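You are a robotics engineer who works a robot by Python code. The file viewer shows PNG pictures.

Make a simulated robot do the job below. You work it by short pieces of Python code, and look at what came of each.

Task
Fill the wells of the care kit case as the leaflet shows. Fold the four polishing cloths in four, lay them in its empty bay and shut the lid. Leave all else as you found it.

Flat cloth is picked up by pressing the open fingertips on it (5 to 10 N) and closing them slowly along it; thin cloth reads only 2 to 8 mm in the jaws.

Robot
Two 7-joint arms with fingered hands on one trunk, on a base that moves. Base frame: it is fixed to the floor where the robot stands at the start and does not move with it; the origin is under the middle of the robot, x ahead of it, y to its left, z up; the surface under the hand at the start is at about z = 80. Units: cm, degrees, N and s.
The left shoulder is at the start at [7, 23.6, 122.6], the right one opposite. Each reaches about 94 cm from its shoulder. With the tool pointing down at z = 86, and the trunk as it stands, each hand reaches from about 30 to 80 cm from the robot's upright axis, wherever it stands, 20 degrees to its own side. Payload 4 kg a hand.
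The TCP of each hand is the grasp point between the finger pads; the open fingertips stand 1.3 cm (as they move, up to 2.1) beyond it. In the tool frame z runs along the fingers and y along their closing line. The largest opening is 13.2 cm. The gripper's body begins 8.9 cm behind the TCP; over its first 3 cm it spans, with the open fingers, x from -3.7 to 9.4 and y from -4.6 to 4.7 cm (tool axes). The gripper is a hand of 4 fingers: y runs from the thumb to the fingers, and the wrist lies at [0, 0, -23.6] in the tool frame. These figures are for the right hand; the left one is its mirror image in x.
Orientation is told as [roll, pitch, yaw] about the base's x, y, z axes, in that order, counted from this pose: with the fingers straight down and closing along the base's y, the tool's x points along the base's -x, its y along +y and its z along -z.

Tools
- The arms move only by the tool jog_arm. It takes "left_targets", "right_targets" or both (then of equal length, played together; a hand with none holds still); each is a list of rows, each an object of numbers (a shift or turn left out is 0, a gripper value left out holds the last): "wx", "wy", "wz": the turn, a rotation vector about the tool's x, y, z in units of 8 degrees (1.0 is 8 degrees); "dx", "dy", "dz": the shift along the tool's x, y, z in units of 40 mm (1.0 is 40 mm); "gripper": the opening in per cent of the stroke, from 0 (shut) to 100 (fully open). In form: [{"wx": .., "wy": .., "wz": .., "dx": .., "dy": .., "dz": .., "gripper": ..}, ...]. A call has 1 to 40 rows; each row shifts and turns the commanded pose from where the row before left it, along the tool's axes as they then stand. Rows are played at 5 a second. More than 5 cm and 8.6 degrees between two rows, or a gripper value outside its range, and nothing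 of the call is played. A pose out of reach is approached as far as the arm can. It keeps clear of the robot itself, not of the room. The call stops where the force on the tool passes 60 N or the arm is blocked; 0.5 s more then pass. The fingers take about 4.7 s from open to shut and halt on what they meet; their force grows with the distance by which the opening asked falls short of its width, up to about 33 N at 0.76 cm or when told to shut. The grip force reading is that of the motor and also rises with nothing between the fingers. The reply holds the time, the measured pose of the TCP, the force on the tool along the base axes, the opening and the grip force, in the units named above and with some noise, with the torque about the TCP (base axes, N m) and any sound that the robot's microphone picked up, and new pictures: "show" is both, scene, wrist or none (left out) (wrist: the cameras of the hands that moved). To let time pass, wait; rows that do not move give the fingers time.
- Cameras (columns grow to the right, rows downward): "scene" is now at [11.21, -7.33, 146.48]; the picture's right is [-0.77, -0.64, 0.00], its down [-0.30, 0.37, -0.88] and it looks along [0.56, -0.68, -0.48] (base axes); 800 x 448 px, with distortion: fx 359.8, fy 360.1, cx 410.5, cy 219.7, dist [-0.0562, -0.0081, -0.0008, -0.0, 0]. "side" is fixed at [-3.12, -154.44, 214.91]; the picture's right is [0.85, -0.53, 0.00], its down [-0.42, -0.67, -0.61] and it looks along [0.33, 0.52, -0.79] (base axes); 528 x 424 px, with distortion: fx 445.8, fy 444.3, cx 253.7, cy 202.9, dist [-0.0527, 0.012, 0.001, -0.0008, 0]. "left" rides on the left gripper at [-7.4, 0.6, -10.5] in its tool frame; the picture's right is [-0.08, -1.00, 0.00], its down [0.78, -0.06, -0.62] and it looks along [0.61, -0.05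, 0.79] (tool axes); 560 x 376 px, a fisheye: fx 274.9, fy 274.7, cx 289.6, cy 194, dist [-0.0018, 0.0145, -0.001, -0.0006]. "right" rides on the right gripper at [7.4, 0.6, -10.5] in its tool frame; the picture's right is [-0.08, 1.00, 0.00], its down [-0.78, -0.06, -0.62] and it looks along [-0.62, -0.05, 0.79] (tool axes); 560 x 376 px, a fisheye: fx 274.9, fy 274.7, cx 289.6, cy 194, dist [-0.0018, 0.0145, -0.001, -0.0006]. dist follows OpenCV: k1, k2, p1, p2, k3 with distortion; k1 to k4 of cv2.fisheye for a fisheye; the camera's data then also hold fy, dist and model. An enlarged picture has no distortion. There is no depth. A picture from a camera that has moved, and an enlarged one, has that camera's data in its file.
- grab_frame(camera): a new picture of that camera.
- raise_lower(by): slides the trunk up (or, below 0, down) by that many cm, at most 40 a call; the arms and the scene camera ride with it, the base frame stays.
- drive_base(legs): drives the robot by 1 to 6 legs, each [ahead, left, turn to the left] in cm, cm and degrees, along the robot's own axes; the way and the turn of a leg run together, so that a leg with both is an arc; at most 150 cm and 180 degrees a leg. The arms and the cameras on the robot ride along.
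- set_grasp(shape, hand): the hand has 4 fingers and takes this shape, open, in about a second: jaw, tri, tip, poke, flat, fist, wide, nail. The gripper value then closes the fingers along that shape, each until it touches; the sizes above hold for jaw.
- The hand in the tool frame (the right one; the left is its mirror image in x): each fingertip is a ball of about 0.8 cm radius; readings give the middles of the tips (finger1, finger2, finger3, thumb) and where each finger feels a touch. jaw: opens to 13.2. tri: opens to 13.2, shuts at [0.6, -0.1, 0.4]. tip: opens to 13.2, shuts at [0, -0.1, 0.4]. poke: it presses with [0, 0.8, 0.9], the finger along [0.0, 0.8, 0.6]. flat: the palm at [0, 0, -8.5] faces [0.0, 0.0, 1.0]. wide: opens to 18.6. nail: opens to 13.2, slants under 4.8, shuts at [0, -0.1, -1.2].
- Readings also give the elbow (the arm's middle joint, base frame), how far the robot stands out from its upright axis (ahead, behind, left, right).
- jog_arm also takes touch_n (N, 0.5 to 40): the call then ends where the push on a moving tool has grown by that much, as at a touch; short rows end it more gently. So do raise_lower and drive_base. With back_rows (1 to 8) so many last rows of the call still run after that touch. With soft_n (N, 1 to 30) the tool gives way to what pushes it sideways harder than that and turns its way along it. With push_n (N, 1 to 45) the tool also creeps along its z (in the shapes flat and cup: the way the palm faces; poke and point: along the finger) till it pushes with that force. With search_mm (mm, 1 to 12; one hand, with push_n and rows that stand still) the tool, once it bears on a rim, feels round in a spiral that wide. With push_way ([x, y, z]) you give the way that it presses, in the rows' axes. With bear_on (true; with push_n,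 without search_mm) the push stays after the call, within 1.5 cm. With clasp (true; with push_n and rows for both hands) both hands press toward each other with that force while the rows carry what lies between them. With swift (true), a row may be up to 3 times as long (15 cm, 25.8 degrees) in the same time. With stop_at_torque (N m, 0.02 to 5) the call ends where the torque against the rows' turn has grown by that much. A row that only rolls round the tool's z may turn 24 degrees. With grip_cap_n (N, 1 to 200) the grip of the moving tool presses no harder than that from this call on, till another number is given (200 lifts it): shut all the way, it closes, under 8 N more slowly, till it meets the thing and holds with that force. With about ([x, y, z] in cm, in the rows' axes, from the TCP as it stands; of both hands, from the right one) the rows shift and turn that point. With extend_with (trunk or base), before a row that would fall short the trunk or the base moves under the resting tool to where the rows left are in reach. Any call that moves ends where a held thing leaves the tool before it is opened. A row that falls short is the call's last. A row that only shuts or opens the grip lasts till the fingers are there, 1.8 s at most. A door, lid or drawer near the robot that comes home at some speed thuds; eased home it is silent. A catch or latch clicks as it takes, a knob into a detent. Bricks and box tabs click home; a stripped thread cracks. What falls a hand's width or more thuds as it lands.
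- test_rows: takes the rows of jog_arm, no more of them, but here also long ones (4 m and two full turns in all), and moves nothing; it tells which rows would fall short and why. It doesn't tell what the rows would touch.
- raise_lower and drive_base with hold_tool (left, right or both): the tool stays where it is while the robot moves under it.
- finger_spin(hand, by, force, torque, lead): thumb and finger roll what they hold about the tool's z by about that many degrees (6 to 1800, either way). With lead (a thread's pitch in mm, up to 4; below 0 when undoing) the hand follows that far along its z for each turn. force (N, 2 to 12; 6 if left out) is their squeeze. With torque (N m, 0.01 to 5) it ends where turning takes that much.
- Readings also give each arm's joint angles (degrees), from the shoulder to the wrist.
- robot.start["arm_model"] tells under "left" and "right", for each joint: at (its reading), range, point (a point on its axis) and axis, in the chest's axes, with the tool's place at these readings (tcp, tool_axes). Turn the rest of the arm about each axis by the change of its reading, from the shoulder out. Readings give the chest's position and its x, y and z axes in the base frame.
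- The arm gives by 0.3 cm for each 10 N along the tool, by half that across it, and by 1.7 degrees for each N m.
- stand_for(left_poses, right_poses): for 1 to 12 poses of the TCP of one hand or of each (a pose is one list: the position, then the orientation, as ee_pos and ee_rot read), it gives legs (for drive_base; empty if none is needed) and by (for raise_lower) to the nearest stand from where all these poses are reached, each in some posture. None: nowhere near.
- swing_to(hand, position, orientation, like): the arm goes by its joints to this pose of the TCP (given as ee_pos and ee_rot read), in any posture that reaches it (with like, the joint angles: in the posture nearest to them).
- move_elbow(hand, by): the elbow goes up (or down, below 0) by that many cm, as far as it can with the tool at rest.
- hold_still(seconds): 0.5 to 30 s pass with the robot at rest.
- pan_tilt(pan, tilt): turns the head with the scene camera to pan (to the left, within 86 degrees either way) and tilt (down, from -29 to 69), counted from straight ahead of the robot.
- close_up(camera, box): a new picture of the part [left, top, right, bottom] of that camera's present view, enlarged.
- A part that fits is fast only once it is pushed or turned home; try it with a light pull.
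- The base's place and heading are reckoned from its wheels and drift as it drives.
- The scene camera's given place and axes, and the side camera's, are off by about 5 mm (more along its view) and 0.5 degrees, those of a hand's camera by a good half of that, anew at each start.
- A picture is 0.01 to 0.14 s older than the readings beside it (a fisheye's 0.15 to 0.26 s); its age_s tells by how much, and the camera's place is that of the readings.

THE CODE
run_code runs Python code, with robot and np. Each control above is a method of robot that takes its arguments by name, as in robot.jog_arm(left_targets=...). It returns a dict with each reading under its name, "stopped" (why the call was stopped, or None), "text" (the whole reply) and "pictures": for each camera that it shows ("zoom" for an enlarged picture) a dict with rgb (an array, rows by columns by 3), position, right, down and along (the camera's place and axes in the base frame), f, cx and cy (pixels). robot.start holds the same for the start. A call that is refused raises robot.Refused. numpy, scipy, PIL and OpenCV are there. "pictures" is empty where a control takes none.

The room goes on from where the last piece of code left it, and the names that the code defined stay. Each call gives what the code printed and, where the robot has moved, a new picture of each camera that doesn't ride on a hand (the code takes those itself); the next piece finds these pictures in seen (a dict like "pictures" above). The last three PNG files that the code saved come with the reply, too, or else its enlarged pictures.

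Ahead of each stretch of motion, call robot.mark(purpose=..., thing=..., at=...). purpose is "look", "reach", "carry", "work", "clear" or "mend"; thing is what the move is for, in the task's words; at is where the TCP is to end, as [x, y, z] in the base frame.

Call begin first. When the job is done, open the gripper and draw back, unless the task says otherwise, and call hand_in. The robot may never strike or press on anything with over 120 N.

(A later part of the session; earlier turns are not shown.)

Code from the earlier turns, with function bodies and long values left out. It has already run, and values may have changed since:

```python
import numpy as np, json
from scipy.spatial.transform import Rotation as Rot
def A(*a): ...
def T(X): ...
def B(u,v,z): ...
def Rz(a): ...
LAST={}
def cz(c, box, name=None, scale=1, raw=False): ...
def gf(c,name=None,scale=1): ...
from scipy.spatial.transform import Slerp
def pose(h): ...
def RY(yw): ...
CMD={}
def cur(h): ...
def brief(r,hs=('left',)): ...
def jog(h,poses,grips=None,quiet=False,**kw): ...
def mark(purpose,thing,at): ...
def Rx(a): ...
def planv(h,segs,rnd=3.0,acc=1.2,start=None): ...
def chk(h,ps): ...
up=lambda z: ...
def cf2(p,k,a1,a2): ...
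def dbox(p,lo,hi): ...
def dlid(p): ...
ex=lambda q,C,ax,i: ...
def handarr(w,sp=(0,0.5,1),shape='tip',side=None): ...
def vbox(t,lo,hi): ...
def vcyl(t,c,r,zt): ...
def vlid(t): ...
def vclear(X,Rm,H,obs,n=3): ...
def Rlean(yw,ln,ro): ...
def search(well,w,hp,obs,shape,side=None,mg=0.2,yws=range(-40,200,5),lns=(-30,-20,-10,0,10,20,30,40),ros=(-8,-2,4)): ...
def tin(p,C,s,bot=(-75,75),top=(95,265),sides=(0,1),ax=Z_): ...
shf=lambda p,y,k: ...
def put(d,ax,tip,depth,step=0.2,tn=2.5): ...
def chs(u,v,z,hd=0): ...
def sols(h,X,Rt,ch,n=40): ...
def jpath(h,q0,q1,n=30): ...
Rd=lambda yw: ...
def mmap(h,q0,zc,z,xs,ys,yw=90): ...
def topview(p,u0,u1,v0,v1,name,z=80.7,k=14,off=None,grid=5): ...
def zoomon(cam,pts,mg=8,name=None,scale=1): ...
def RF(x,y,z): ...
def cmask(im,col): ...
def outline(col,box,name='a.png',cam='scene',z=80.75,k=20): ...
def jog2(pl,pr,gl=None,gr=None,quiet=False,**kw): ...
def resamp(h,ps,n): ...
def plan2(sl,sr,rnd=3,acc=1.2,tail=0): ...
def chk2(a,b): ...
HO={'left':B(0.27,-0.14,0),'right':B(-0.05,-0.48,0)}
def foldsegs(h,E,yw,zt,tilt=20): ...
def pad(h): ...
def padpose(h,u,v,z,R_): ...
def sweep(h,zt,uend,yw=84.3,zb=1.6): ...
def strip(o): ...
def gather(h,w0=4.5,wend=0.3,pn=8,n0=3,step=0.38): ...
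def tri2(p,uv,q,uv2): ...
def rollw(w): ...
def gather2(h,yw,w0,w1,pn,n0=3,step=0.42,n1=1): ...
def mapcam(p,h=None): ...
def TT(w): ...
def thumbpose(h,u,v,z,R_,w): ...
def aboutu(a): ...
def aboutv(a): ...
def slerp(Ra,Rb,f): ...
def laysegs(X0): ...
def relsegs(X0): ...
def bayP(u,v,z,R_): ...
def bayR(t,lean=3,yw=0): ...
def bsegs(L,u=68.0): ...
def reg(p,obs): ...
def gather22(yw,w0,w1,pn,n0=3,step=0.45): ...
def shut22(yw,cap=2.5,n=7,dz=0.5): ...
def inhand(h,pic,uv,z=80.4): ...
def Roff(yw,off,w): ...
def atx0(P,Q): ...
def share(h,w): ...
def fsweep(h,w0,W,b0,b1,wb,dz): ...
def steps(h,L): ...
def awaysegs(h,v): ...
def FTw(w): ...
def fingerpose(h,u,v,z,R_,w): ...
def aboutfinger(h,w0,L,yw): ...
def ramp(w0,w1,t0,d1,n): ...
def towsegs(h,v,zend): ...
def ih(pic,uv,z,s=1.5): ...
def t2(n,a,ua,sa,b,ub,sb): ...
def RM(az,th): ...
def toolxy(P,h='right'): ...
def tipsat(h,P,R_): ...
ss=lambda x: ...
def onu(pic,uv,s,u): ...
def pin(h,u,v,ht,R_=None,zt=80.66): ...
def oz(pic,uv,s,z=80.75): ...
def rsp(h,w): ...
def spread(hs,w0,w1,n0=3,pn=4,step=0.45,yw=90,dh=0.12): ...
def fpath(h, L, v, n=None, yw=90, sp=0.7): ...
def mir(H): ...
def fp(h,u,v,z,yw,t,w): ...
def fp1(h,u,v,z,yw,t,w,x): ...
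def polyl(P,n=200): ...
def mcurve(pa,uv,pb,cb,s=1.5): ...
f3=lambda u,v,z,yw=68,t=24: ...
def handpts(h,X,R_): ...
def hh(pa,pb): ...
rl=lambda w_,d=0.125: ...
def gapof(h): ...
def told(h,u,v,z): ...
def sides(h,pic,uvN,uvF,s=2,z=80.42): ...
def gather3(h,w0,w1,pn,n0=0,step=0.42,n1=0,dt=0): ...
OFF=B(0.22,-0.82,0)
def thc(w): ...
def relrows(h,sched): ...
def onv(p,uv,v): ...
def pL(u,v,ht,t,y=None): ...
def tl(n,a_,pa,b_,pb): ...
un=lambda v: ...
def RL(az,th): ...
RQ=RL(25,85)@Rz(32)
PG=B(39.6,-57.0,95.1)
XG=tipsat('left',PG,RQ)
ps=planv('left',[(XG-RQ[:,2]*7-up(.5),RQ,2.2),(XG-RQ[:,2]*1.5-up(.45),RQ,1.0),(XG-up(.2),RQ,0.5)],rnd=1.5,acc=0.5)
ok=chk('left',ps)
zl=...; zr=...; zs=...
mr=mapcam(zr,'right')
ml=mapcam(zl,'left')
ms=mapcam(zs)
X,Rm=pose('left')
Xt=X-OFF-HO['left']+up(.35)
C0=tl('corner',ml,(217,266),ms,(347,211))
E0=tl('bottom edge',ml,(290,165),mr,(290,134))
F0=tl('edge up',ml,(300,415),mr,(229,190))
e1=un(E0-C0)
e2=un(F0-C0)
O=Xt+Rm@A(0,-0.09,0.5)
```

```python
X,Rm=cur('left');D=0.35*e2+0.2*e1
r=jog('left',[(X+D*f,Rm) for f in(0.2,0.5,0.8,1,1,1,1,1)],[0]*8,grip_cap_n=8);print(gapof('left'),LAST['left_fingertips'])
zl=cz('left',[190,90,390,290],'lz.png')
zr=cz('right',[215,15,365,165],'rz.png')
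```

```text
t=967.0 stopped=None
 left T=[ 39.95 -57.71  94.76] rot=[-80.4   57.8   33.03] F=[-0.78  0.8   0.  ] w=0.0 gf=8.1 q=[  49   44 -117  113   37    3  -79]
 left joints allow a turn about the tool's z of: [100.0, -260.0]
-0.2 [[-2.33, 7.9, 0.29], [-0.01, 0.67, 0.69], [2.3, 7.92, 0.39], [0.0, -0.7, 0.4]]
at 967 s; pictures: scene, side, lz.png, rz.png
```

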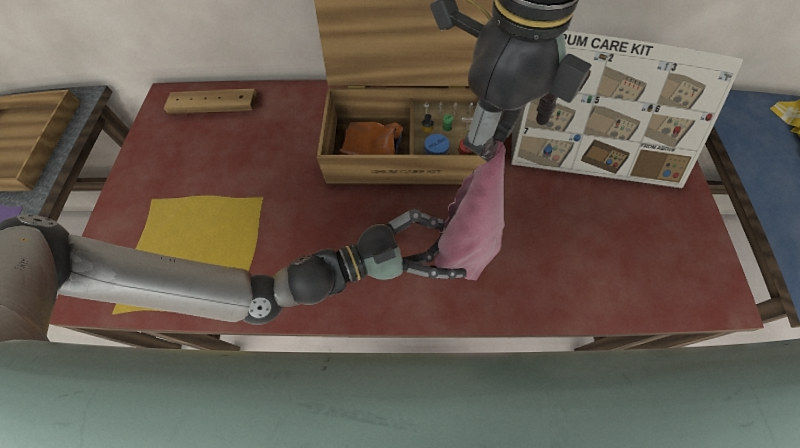

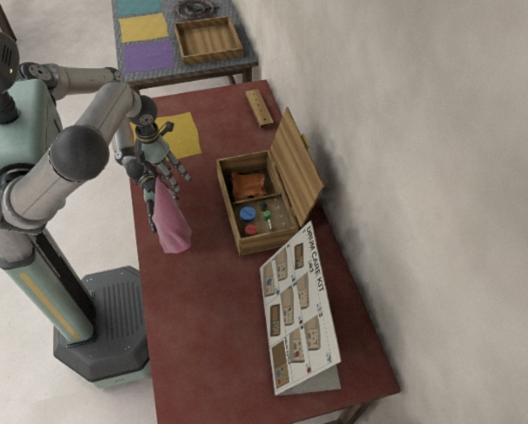

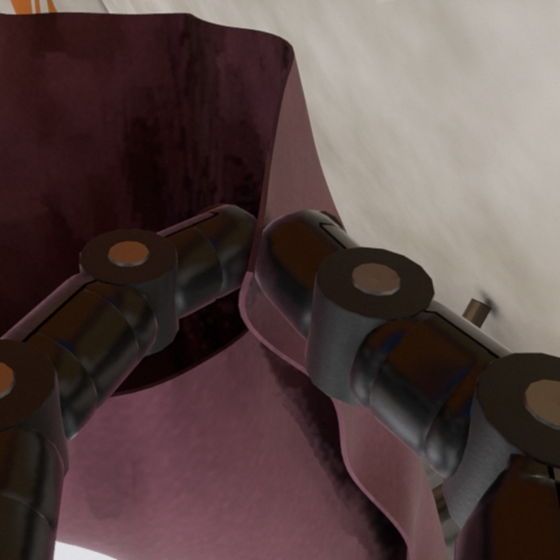

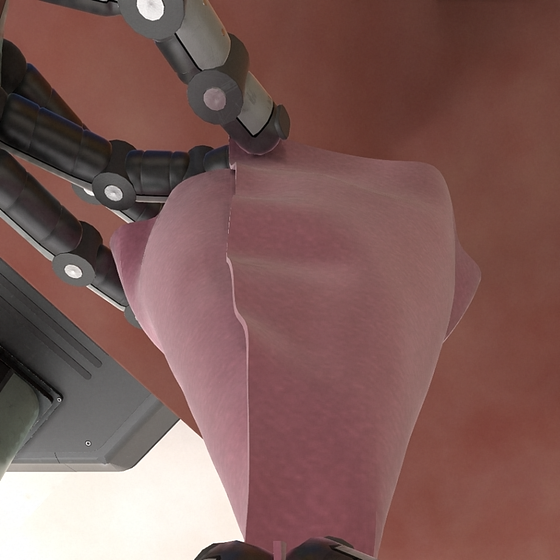

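```python
def pt(h,u,v,z,R_): return (B(u,v,z)+OFF+HO[h]-up(.35)-R_@A(0,0,0.55),R_)
Xl,Rl=cur('left');Xr,Rr=cur('right')
N=36;s=(1-np.cos(np.linspace(0,np.pi,N+1)[1:]))/2;s=0.5*s+0.5*np.linspace(0,1,N+1)[1:]
PL0=T(Xl+Rl@A(0,0,.55)-OFF-HO['left']+up(.35));PR0=T(Xr+Rr@A(0,0,.55)-OFF-HO['right']+up(.35));print(PL0,PR0,np.linalg.norm(PL0-PR0))
d0=PL0-PR0;th0=np.degrees(np.arctan2(d0[1],-d0[2]))
slL=Slerp([0,0.25,0.6,1],Rot.from_matrix([Rl,RL(10,75)@Rz(15),RL(0,40),RY(90)]));slR=Slerp([0,1],Rot.from_matrix([Rr,RY(258)]))
a=[];b=[]
for x in s:
    PRx=PR0+(A(45,-61.0,110.7)-PR0)*x;th=np.radians(th0+(90-th0)*x);L=np.interp(x,[0,0.1,0.8,1],[np.hypot(d0[1],d0[2]),23.4,23.2,23.9])
    PLx=PRx+A(d0[0]*(1-x),L*np.sin(th),-L*np.cos(th))
    a.append(pt('left',*PLx,slL(min(x,1)).as_matrix()));b.append(pt('right',*PRx,slR(min(x,1)).as_matrix()))
a+=[a[-1]]*2;b+=[b[-1]]*2
print(chk2(a,b),min(hh(x,y)[0] for x,y in zip(a,b)),T(a[-1][0]),T(b[-1][0]))
```

```text
[ 39.8  -57.23  95.21] [ 38.  -60.  119.4] 24.41223888011178
True 9.81 [ 45.49 -38.06 110.9 ] [ 45.17 -62.3  110.9 ]
at 967 s; pictures: scene, side
```

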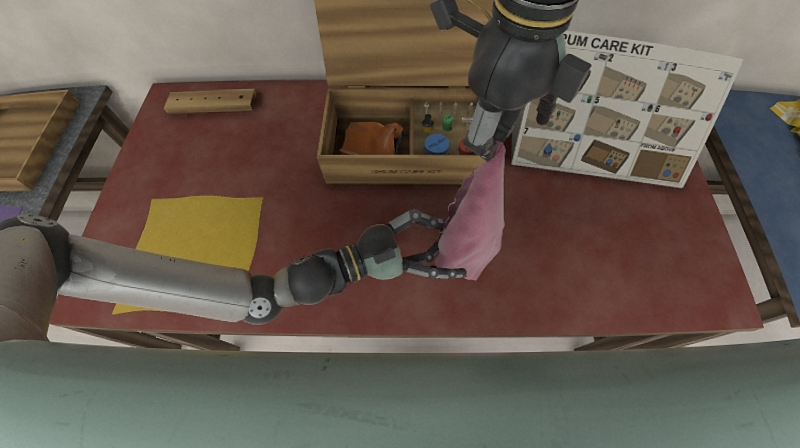

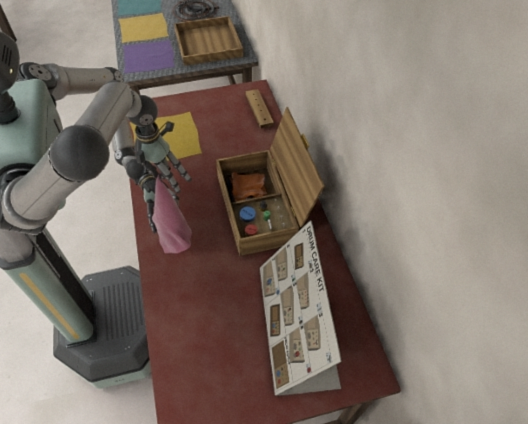

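```python
mark('mend','pink polishing cloth',a[-1][0])
r=jog2(a,b,[None]*len(a),[None]*len(a));print(gapof('left'),gapof('right'))
pl=gf('left','l.png',2);p=gf('right','r.png',2)
zs=zoomon('scene',[B(40,-33,82),B(48,-66,82),B(42,-66,112),B(48,-33,112)],name='sz.png',mg=3)
```

```text
t=975.2 stopped=None
 left T=[ 45.43 -38.21 110.78] rot=[ 0.2  -0.2  89.83] F=[-0.71 -3.06  0.1 ] w=0.0 gf=7.9 q=[ 124   32 -115  118  -71   22   -6]
 right T=[ 45.13 -62.25 110.86] rot=[  -0.2    -0.1  -102.17] F=[-0.02  3.35  0.2 ] w=0.0 gf=8.9 q=[ 134   20 -127  118  -54   27 -165]
 left joints allow a turn about the tool's z of: [170.0, -180.0]
 right joints allow a turn about the tool's z of: [340.0, -10.0]
-0.2 -0.23
at 976 s; pictures: scene, side, l.png, r.png, sz.png
```

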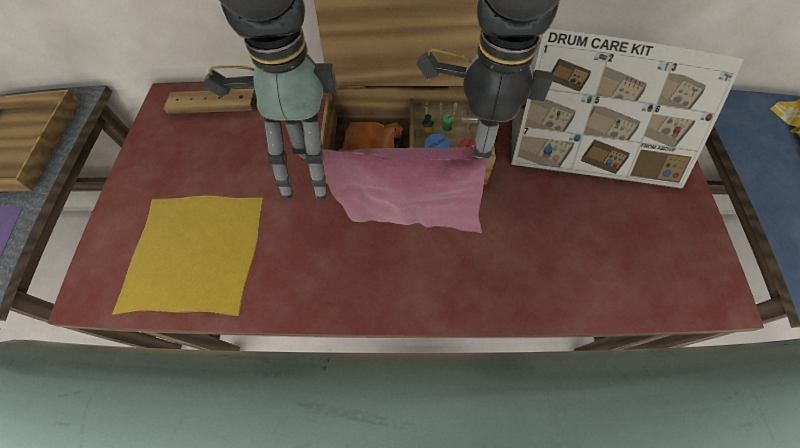

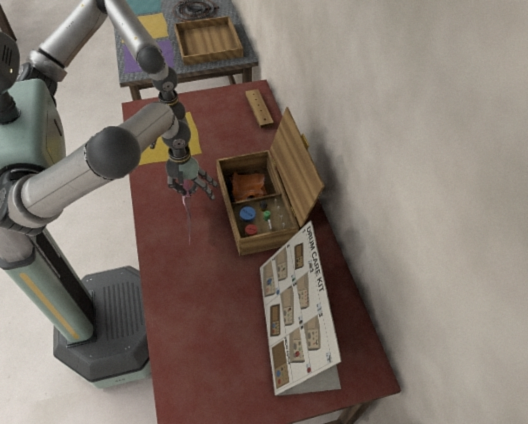

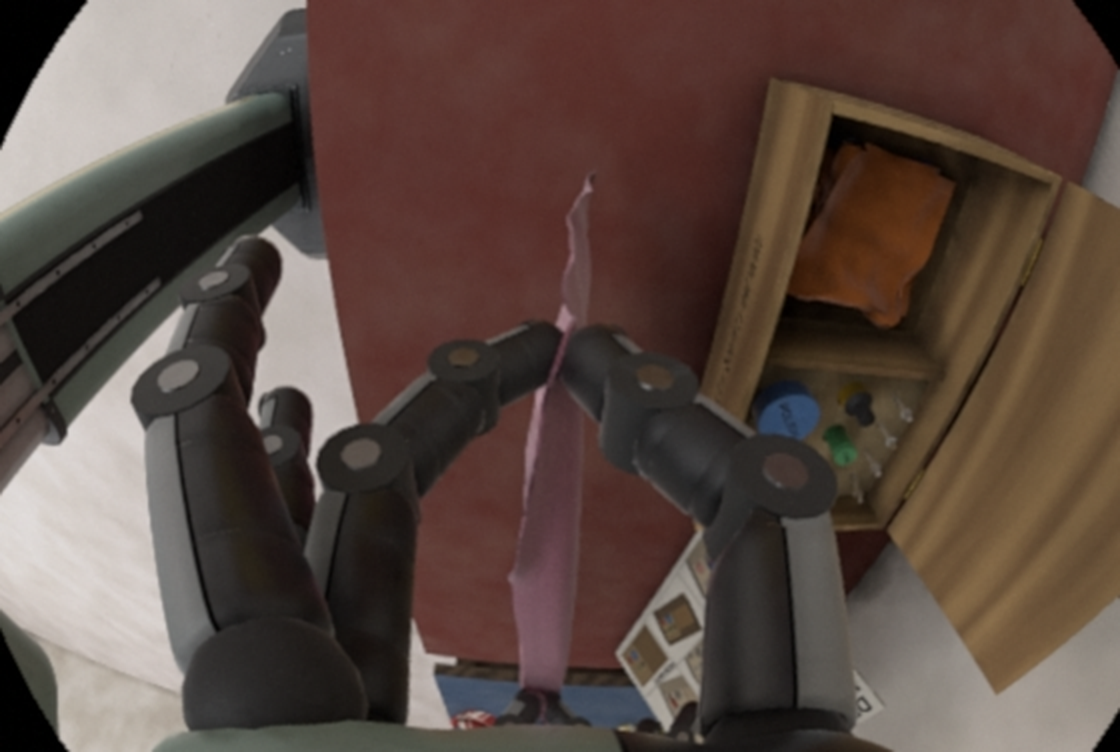

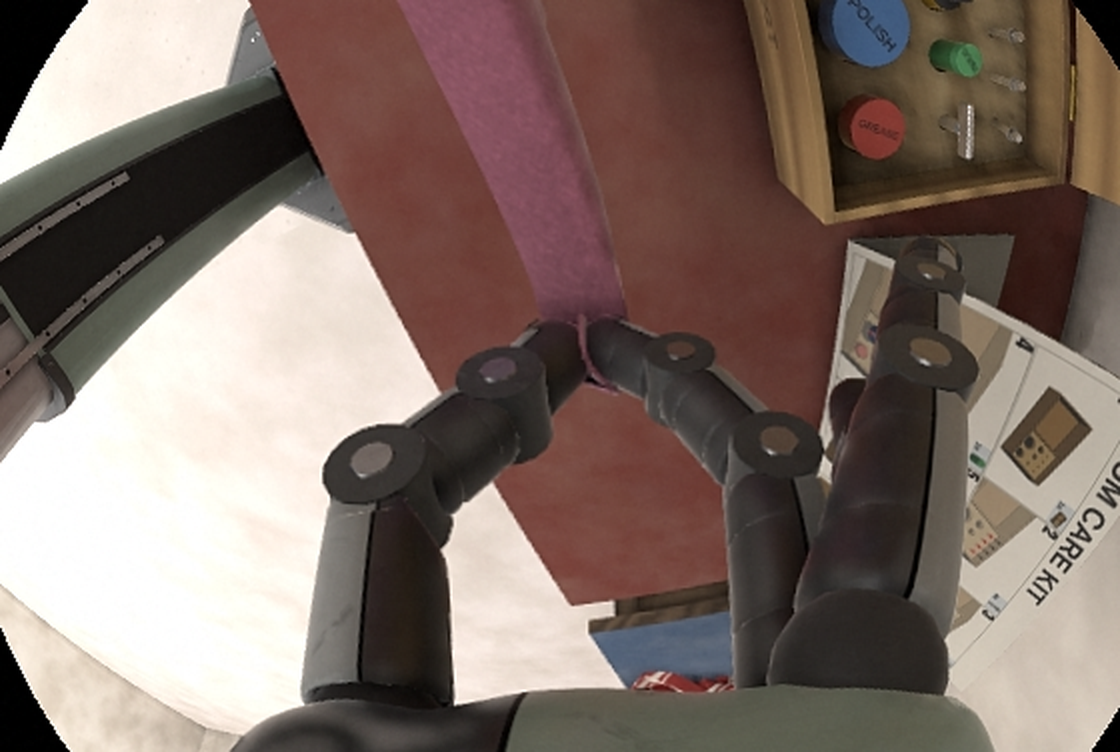

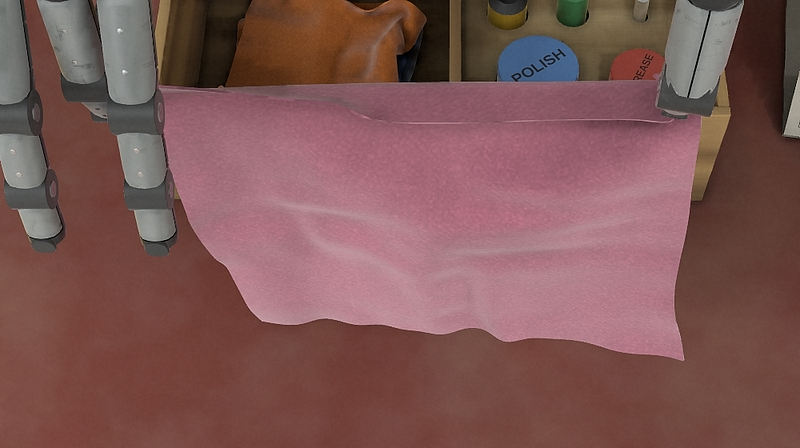

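```python
ml=mapcam(pl,'left');ms=mapcam(zs);mr=mapcam(p,'right')
t2('left bottom',ml,(593,174),2,ms,(262,321),1);t2('right bottom',ml,(510,580),2,ms,(684,359),1)
zl=cz('left',[230,140,340,376],'lz.png');zr=cz('right',[180,0,360,210],'rz.png')
zd=zoomon('side',[B(40,-35,105),B(50,-65,105),B(40,-65,114),B(50,-35,114)],name='side.png',mg=3)
```

```text
left bottom [ 46.28 -39.58  85.77] 0.26
right bottom [ 42.26 -65.1   99.75] 5.46
at 976 s; pictures: lz.png, rz.png, side.png
```

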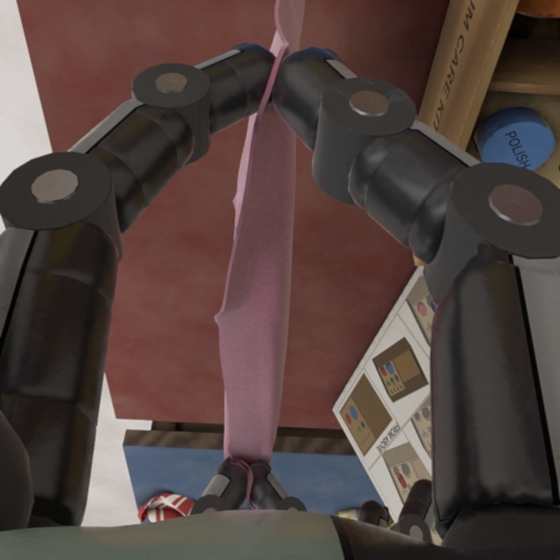

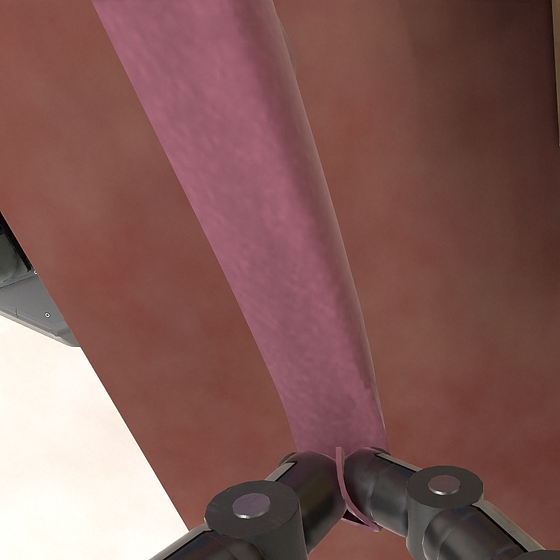

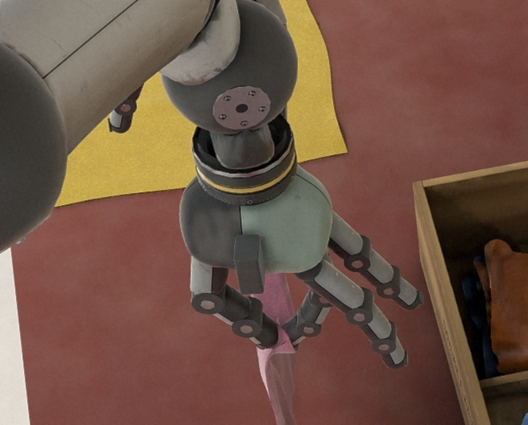

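```python
Pp=cur('right')[0]-up(.5)
box=[Pp+B(a_,b_,c_) for a_ in(-3.5,3.5) for b_ in(-3.5,3.5) for c_ in(-3.5,3)]
z1=zoomon('scene',box,name='sz.png',mg=1);z2=zoomon('side',box,name='side.png',mg=1);z3=cz('left',[245,325,300,376],'lz.png')
print(onu if 0 else '',[ (z,oz(ms,(684,359),1,z)) for z in(83,85,87)])
```

```text
[(83, array([ 44.69, -66.35,  83.  ])), (85, array([ 43.72, -65.91,  85.  ])), (87, array([ 42.76, -65.47,  87.  ]))]
at 976 s; pictures: sz.png, side.png, lz.png
```

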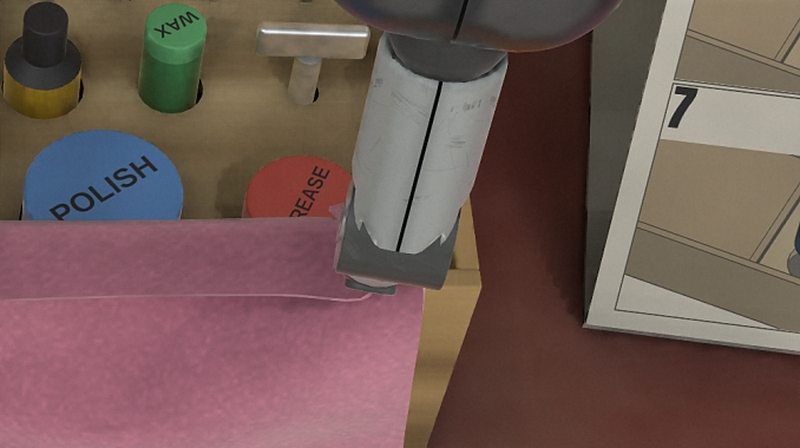

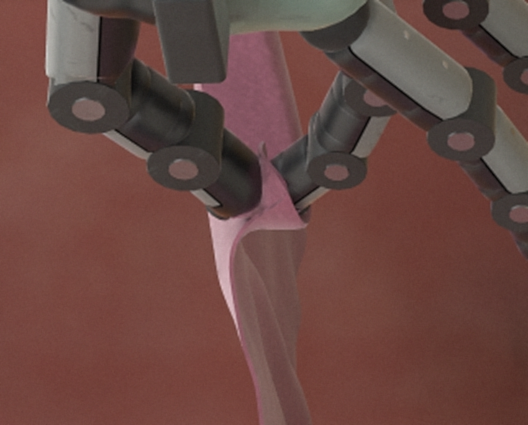

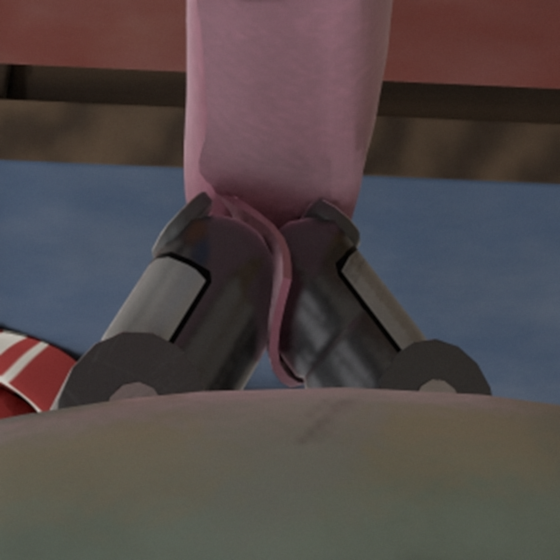

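```python
Xl,Rl=cur('left');Xr,Rr=cur('right')
fs=(0.2,0.5,0.8,1,1,1,1)
r=jog2([(Xl+B(0,-0.6,0)*f,Rl) for f in fs],[(Xr+B(0,0.6,0)*f,Rr) for f in fs],[None]*7,[None]*7)
pl=gf('left','l.png',2)
zs=zoomon('scene',[B(40,-33,82),B(48,-66,82),B(42,-66,112),B(48,-33,112)],name='sz.png',mg=3)
Pp=cur('right')[0]-up(.5);box=[Pp+B(a_,b_,c_) for a_ in(-3.5,3.5) for b_ in(-3.5,3.5) for c_ in(-3.5,3)];z2=zoomon('side',box,name='side.png',mg=1)
```

```text
t=977.2 stopped=None
 left T=[ 45.43 -38.71 110.78] rot=[ 0.2  -0.2  89.83] F=[-0.54  0.04  0.5 ] w=0.0 gf=8.2 q=[ 124   31 -115  118  -71   22   -6]
 right T=[ 45.08 -61.74 110.82] rot=[  -0.2    -0.2  -102.27] F=[-0.22  0.35  0.4 ] w=0.0 gf=8.8 q=[ 133   20 -126  117  -55   28 -164]
 left joints allow a turn about the tool's z of: [170.0, -180.0]
 right joints allow a turn about the tool's z of: [340.0, -10.0]
at 978 s; pictures: scene, side, l.png, sz.png, side.png
```

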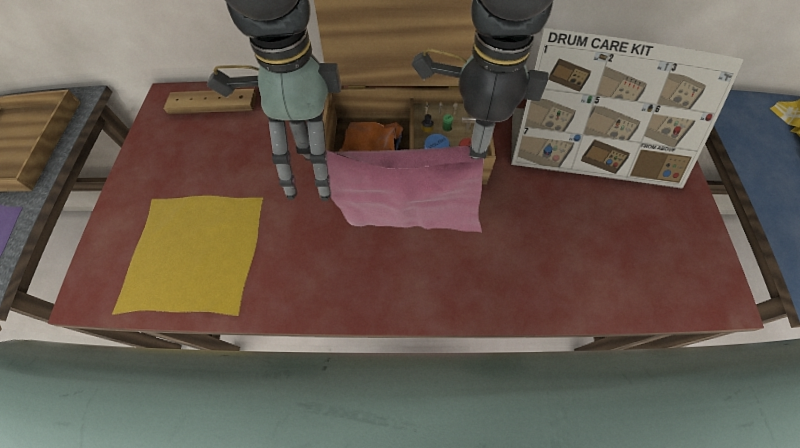

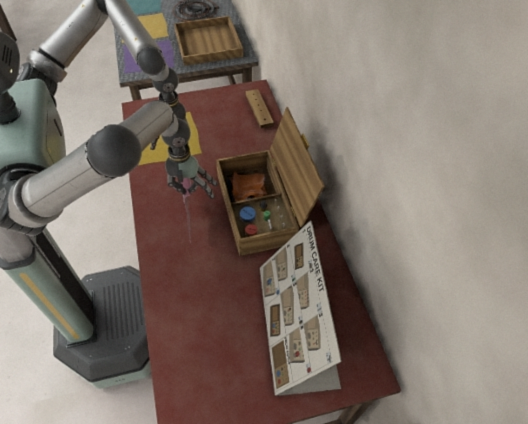

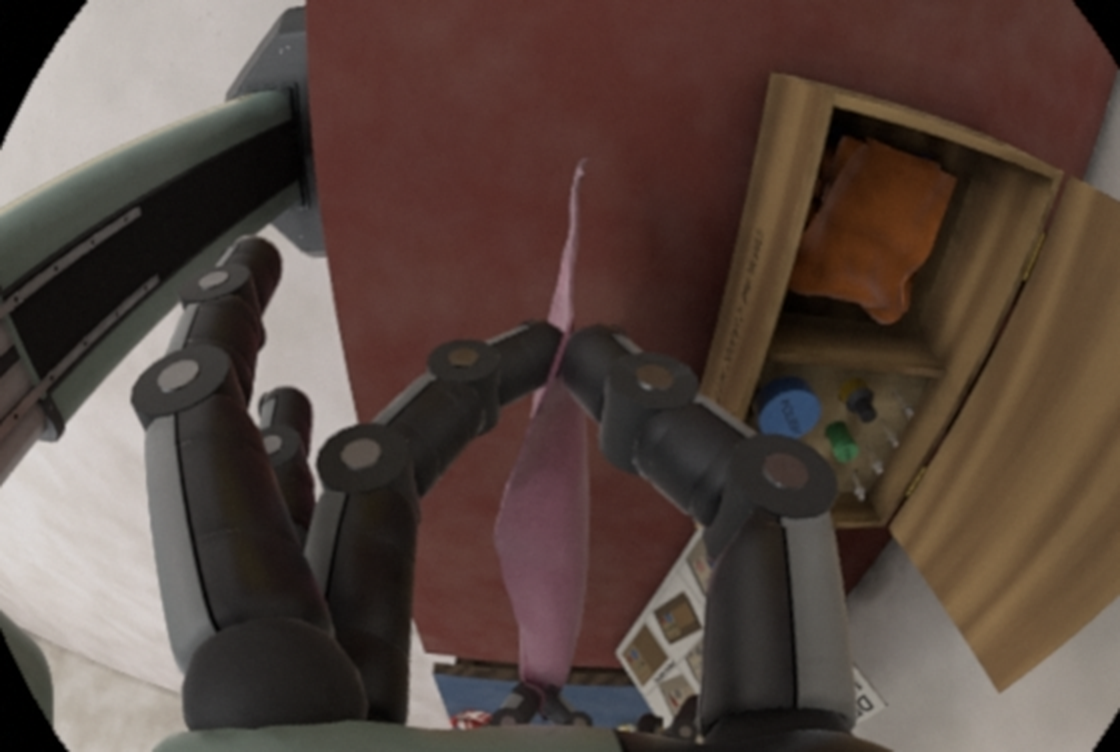

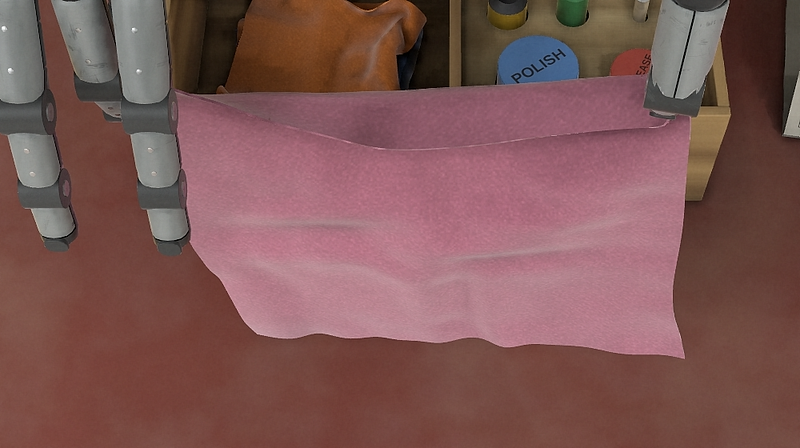

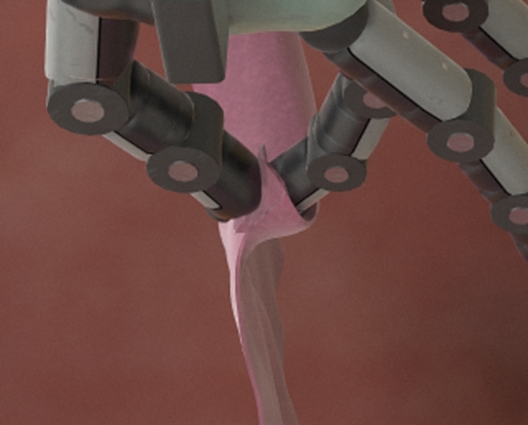

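```python
zd=zoomon('side',[B(40,-55,82),B(50,-70,82),B(40,-70,100),B(50,-55,100)],name='side.png',mg=3)
zs=zoomon('scene',[B(40,-33,82),B(48,-66,82),B(42,-66,112),B(48,-33,112)],name='sz.png',mg=3)
zl=cz('left',[200,60,380,300],'lz.png')
```

```text
at 978 s; pictures: side.png, sz.png, lz.png
```

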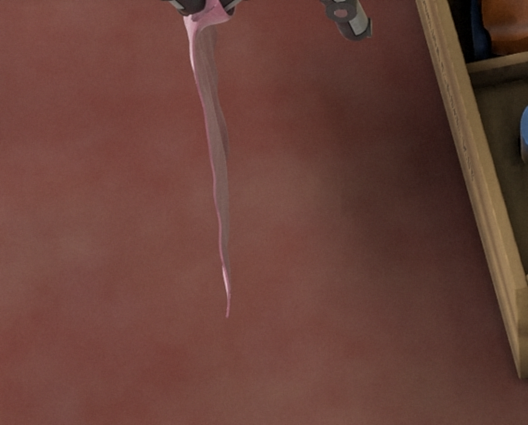

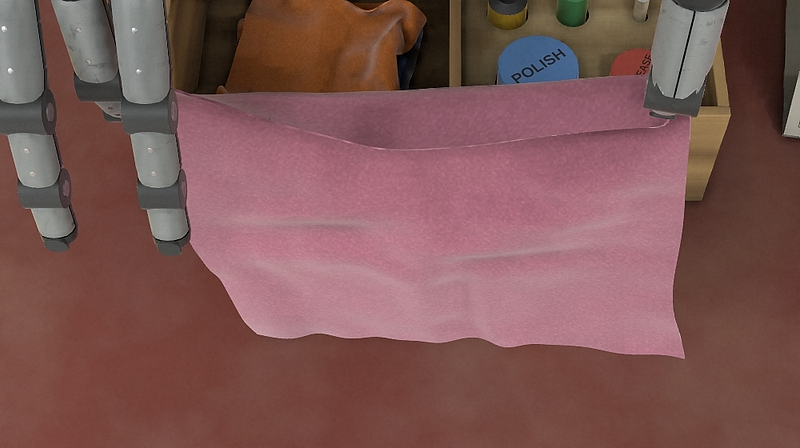

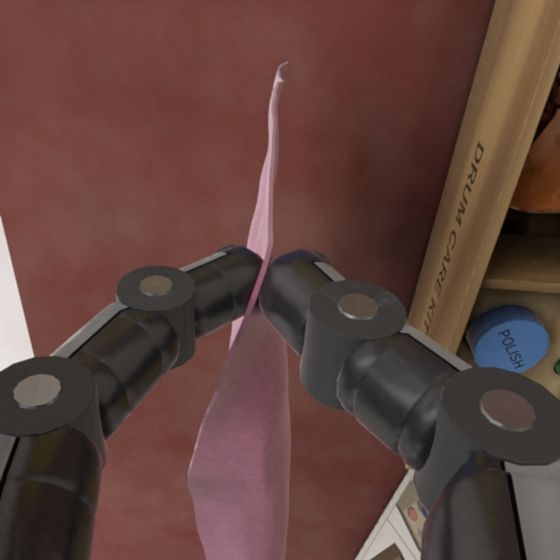

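```python
ml=mapcam(zl,'left');ms=mapcam(zs)
t2('left bottom',ml,(287,62),1,ms,(257,334),1);t2('right bottom',zd,(227,318),1,ms,(686,358),1);t2('right bottom',ms,(686,358),1,zd,(227,318),1)
t2('band mid',ml,(189,482),1,ms,(380,149),1)
for h in('left','right'): X,Rm=pose(h);print(h,T(X+Rm@A(0,0,.55)-OFF-HO[h]+up(.35)))
```

```text
left bottom [ 45.87 -39.29  84.95] 0.38
right bottom [ 42.95 -65.41  87.36] 0.31
right bottom [ 42.69 -65.55  87.27] 0.31
band mid [ 42.79 -48.21 108.63] 0.09
left [ 44.94 -37.75 110.58]
right [ 44.9  -60.44 110.62]
at 978 s; pictures: none, as the robot has not moved
```

```python
RLv=RY(90);RRv=RY(256)
vl,vr=-37.6,-60.3
def SL(u,h,s): return (*pt('left',u,vl,80.66+h,RLv),s)
def SR(u,h,s,t=0): return (*pt('right',u,vr,80.66+h,RRv@Rx(t)),s)
a1,b1=plan2([SL(30.6,28.6,1.3)],[SR(31.2,26.3,1.3)],acc=0.2,tail=1)
print(len(a1),chk2(a1,b1))
mark('work','pink polishing cloth',SL(34,2,0)[0])
r=jog2(a1,b1,[None]*len(a1),[None]*len(a1),quiet=True)
a2,b2=plan2([SL(31.2,27.2,0.9),SL(33.2,25.2,1.0),SL(46,12.8,1.3)],[SR(31.8,24.9,0.9),SR(33.8,22.9,1.0),SR(46.2,11.0,1.3)],rnd=1.5,acc=0.3,tail=1)
ok=chk2(a2,b2);print(len(a2),ok)
if ok: r=jog2(a2,b2,[None]*len(a2),[None]*len(a2))
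pl=gf('left','l.png',2);p=gf('right','r.png',2)
zs=zoomon('scene',[B(28,-32,80.7),B(50,-67,80.7),B(28,-67,80.7),B(50,-32,94)],name='sz.png',mg=3)
```

```text
18 rows: left hand would fall short: row 15, 16 (row 15: joint 4, 5 at its end (1 is at the shoulder); short by 0.5 cm and 0.0 degrees; the last pose is in reach with the trunk moved by -10.0 cm; with extend_with the robot looks for a place from which the rows are in reach)
18 False
23 rows: left hand would fall short: row 2, 3 (row 2: joint 4, 5 at its end (1 is at the shoulder); short by 0.7 cm and 0.0 degrees; another posture of the arm reaches the last pose; with extend_with the robot looks for a place from which the rows are in reach)
23 False
at 982 s; pictures: scene, side, l.png, r.png, sz.png
```

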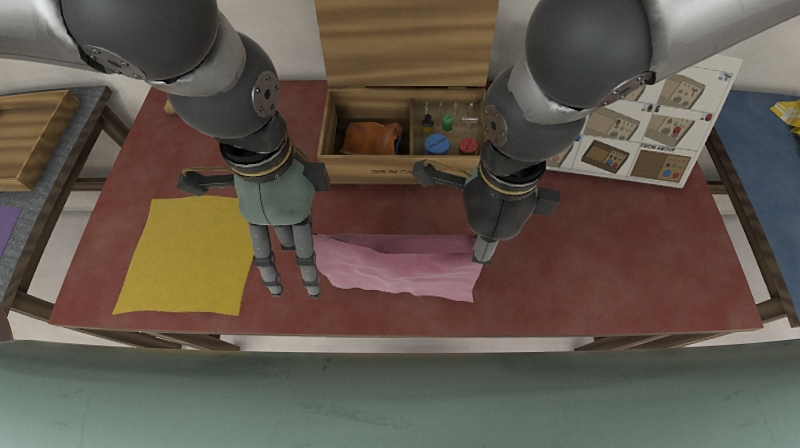

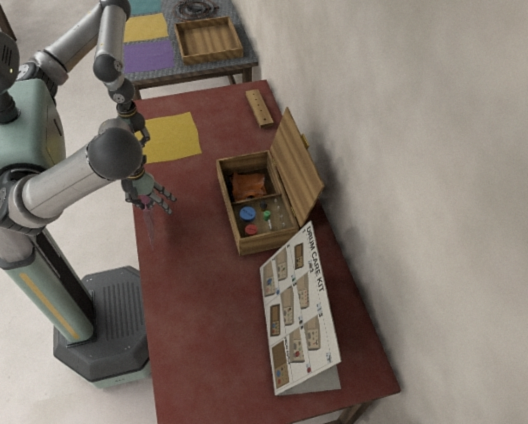

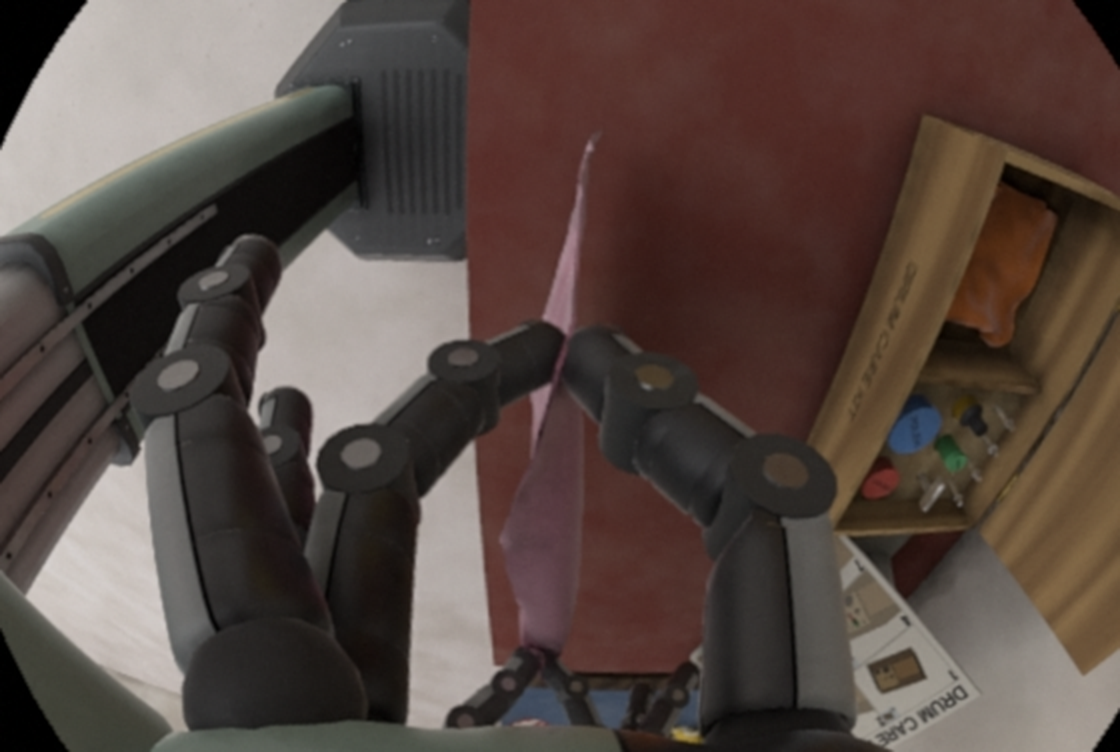

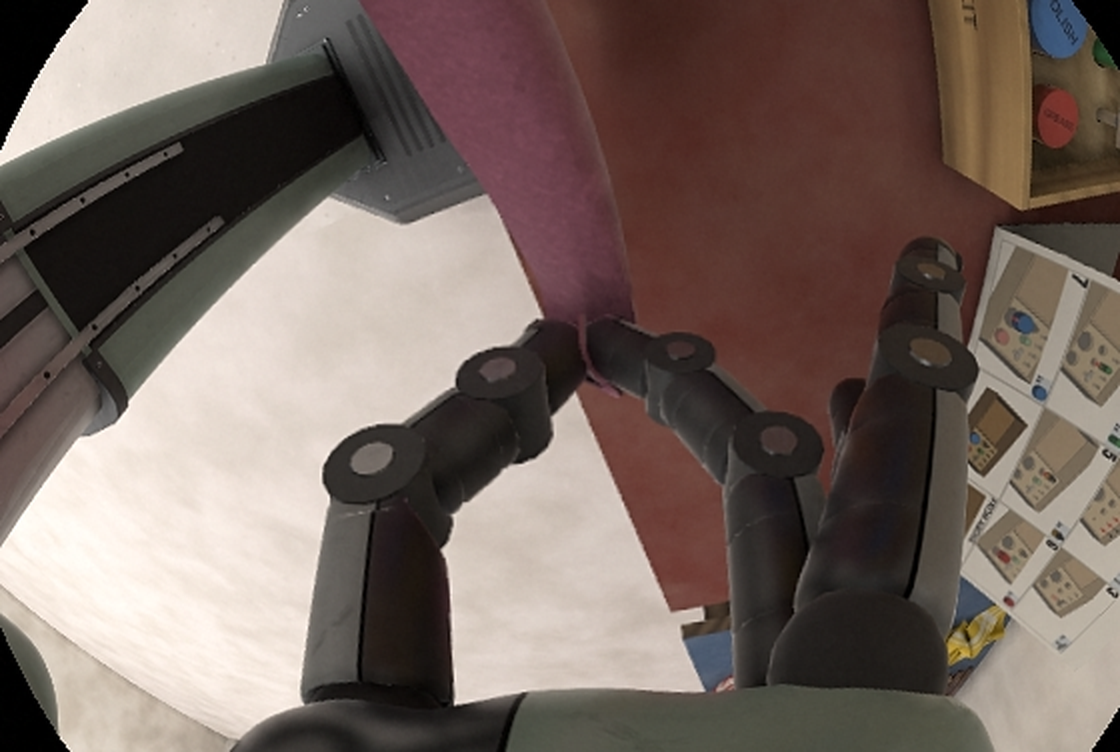

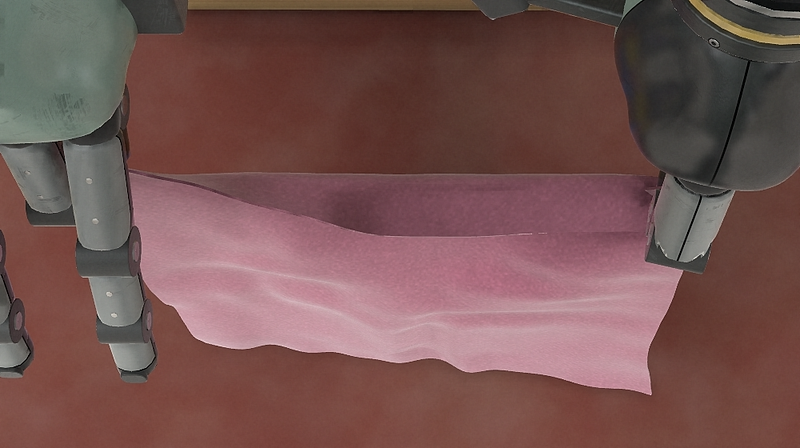

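```python
brief(r,('left','right'))
for h in('left','right'): X,Rm=pose(h);print(h,T(X+Rm@A(0,0,.55)-OFF-HO[h]+up(.35)),h in CMD)
a2,b2=plan2([SL(33.6,25.6,0.9),SL(46.2,12.8,1.3)],[SR(34.4,23.3,0.9),SR(46.4,11.0,1.3)],rnd=1.5,acc=0.3,tail=1)
print(len(a2),chk2(a2,b2))
```

```text
t=981.1 stopped=None
 left T=[ 32.46 -38.59 109.62] rot=[ 0.2  -0.1  89.93] F=[-1.1   0.17  0.4 ] w=0.0 gf=8.3 q=[110  38 -92 144 -83  18  17]
 right T=[ 31.92 -61.57 107.27] rot=[  -0.1    -0.2  -103.77] F=[0.13 0.57 0.  ] w=0.0 gf=8.7 q=[ 132   21 -120  141  -52   16 -141]
 left hand out of reach, approached as far as the arm can: row 15 (row 15: joint 4, 5 at its end (1 is at the shoulder); short by 0.5 cm and 0.0 degrees)
 left joints allow a turn about the tool's z of: [190.0, -150.0]
 right joints allow a turn about the tool's z of: [310.0, -30.0]
left [ 31.97 -37.63 109.42] False
right [ 31.75 -60.28 107.07] True
23 True
at 982 s; pictures: scene, side
```

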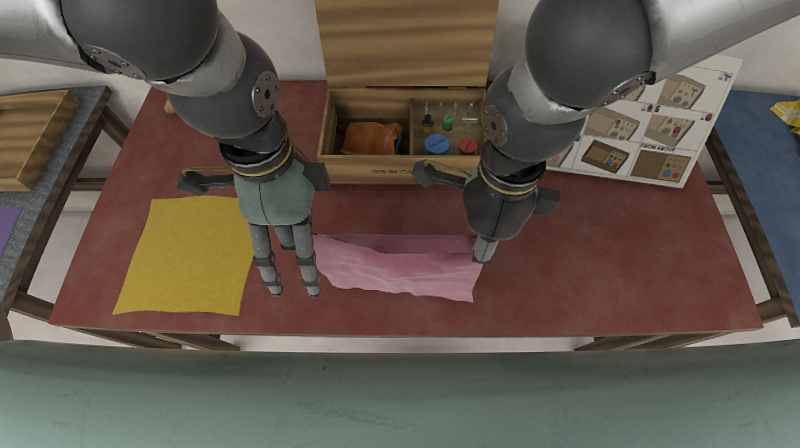

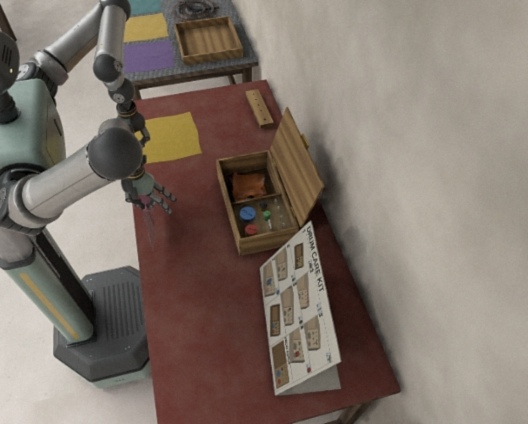

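```python
a2,b2=plan2([SL(32.8,26.6,0.8),SL(36.6,23.8,1.0),SL(46.6,12.8,1.3)],[SR(33.6,24.3,0.8),SR(37.3,21.5,1.0),SR(46.8,11.0,1.3)],rnd=1.5,acc=0.3,tail=1)
ok=chk2(a2,b2);print(len(a2),ok)
if ok: r=jog2(a2,b2,[None]*len(a2),[None]*len(a2))
for h in('left','right'): X,Rm=pose(h);print(h,T(X+Rm@A(0,0,.55)-OFF-HO[h]+up(.35)),h in CMD)
pl=gf('left','l.png',2);p=gf('right','r.png',2)
zs=zoomon('scene',[B(28,-32,80.7),B(50,-67,80.7),B(28,-67,80.7),B(50,-32,94)],name='sz.png',mg=3)
```

```text
24 True
t=986.8 stopped=None
 left T=[ 47.07 -38.53  93.64] rot=[-0.2  -0.2  89.93] F=[-0.67 -0.21  0.5 ] w=0.0 gf=7.4 q=[ 101   28 -120  109  -64    1  -11]
 right T=[ 47.55 -61.63  91.97] rot=[  -0.1    -0.3  -103.77] F=[0.2  0.38 0.1 ] w=0.0 gf=8.6 q=[ 110   12 -136  106  -46    8 -168]
 left joints allow a turn about the tool's z of: [170.0, -190.0]
 right joints allow a turn about the tool's z of: [350.0, -10.0]
left [ 46.58 -37.57  93.44] True
right [ 47.38 -60.34  91.77] True
at 987 s; pictures: scene, side, l.png, r.png, sz.png
```

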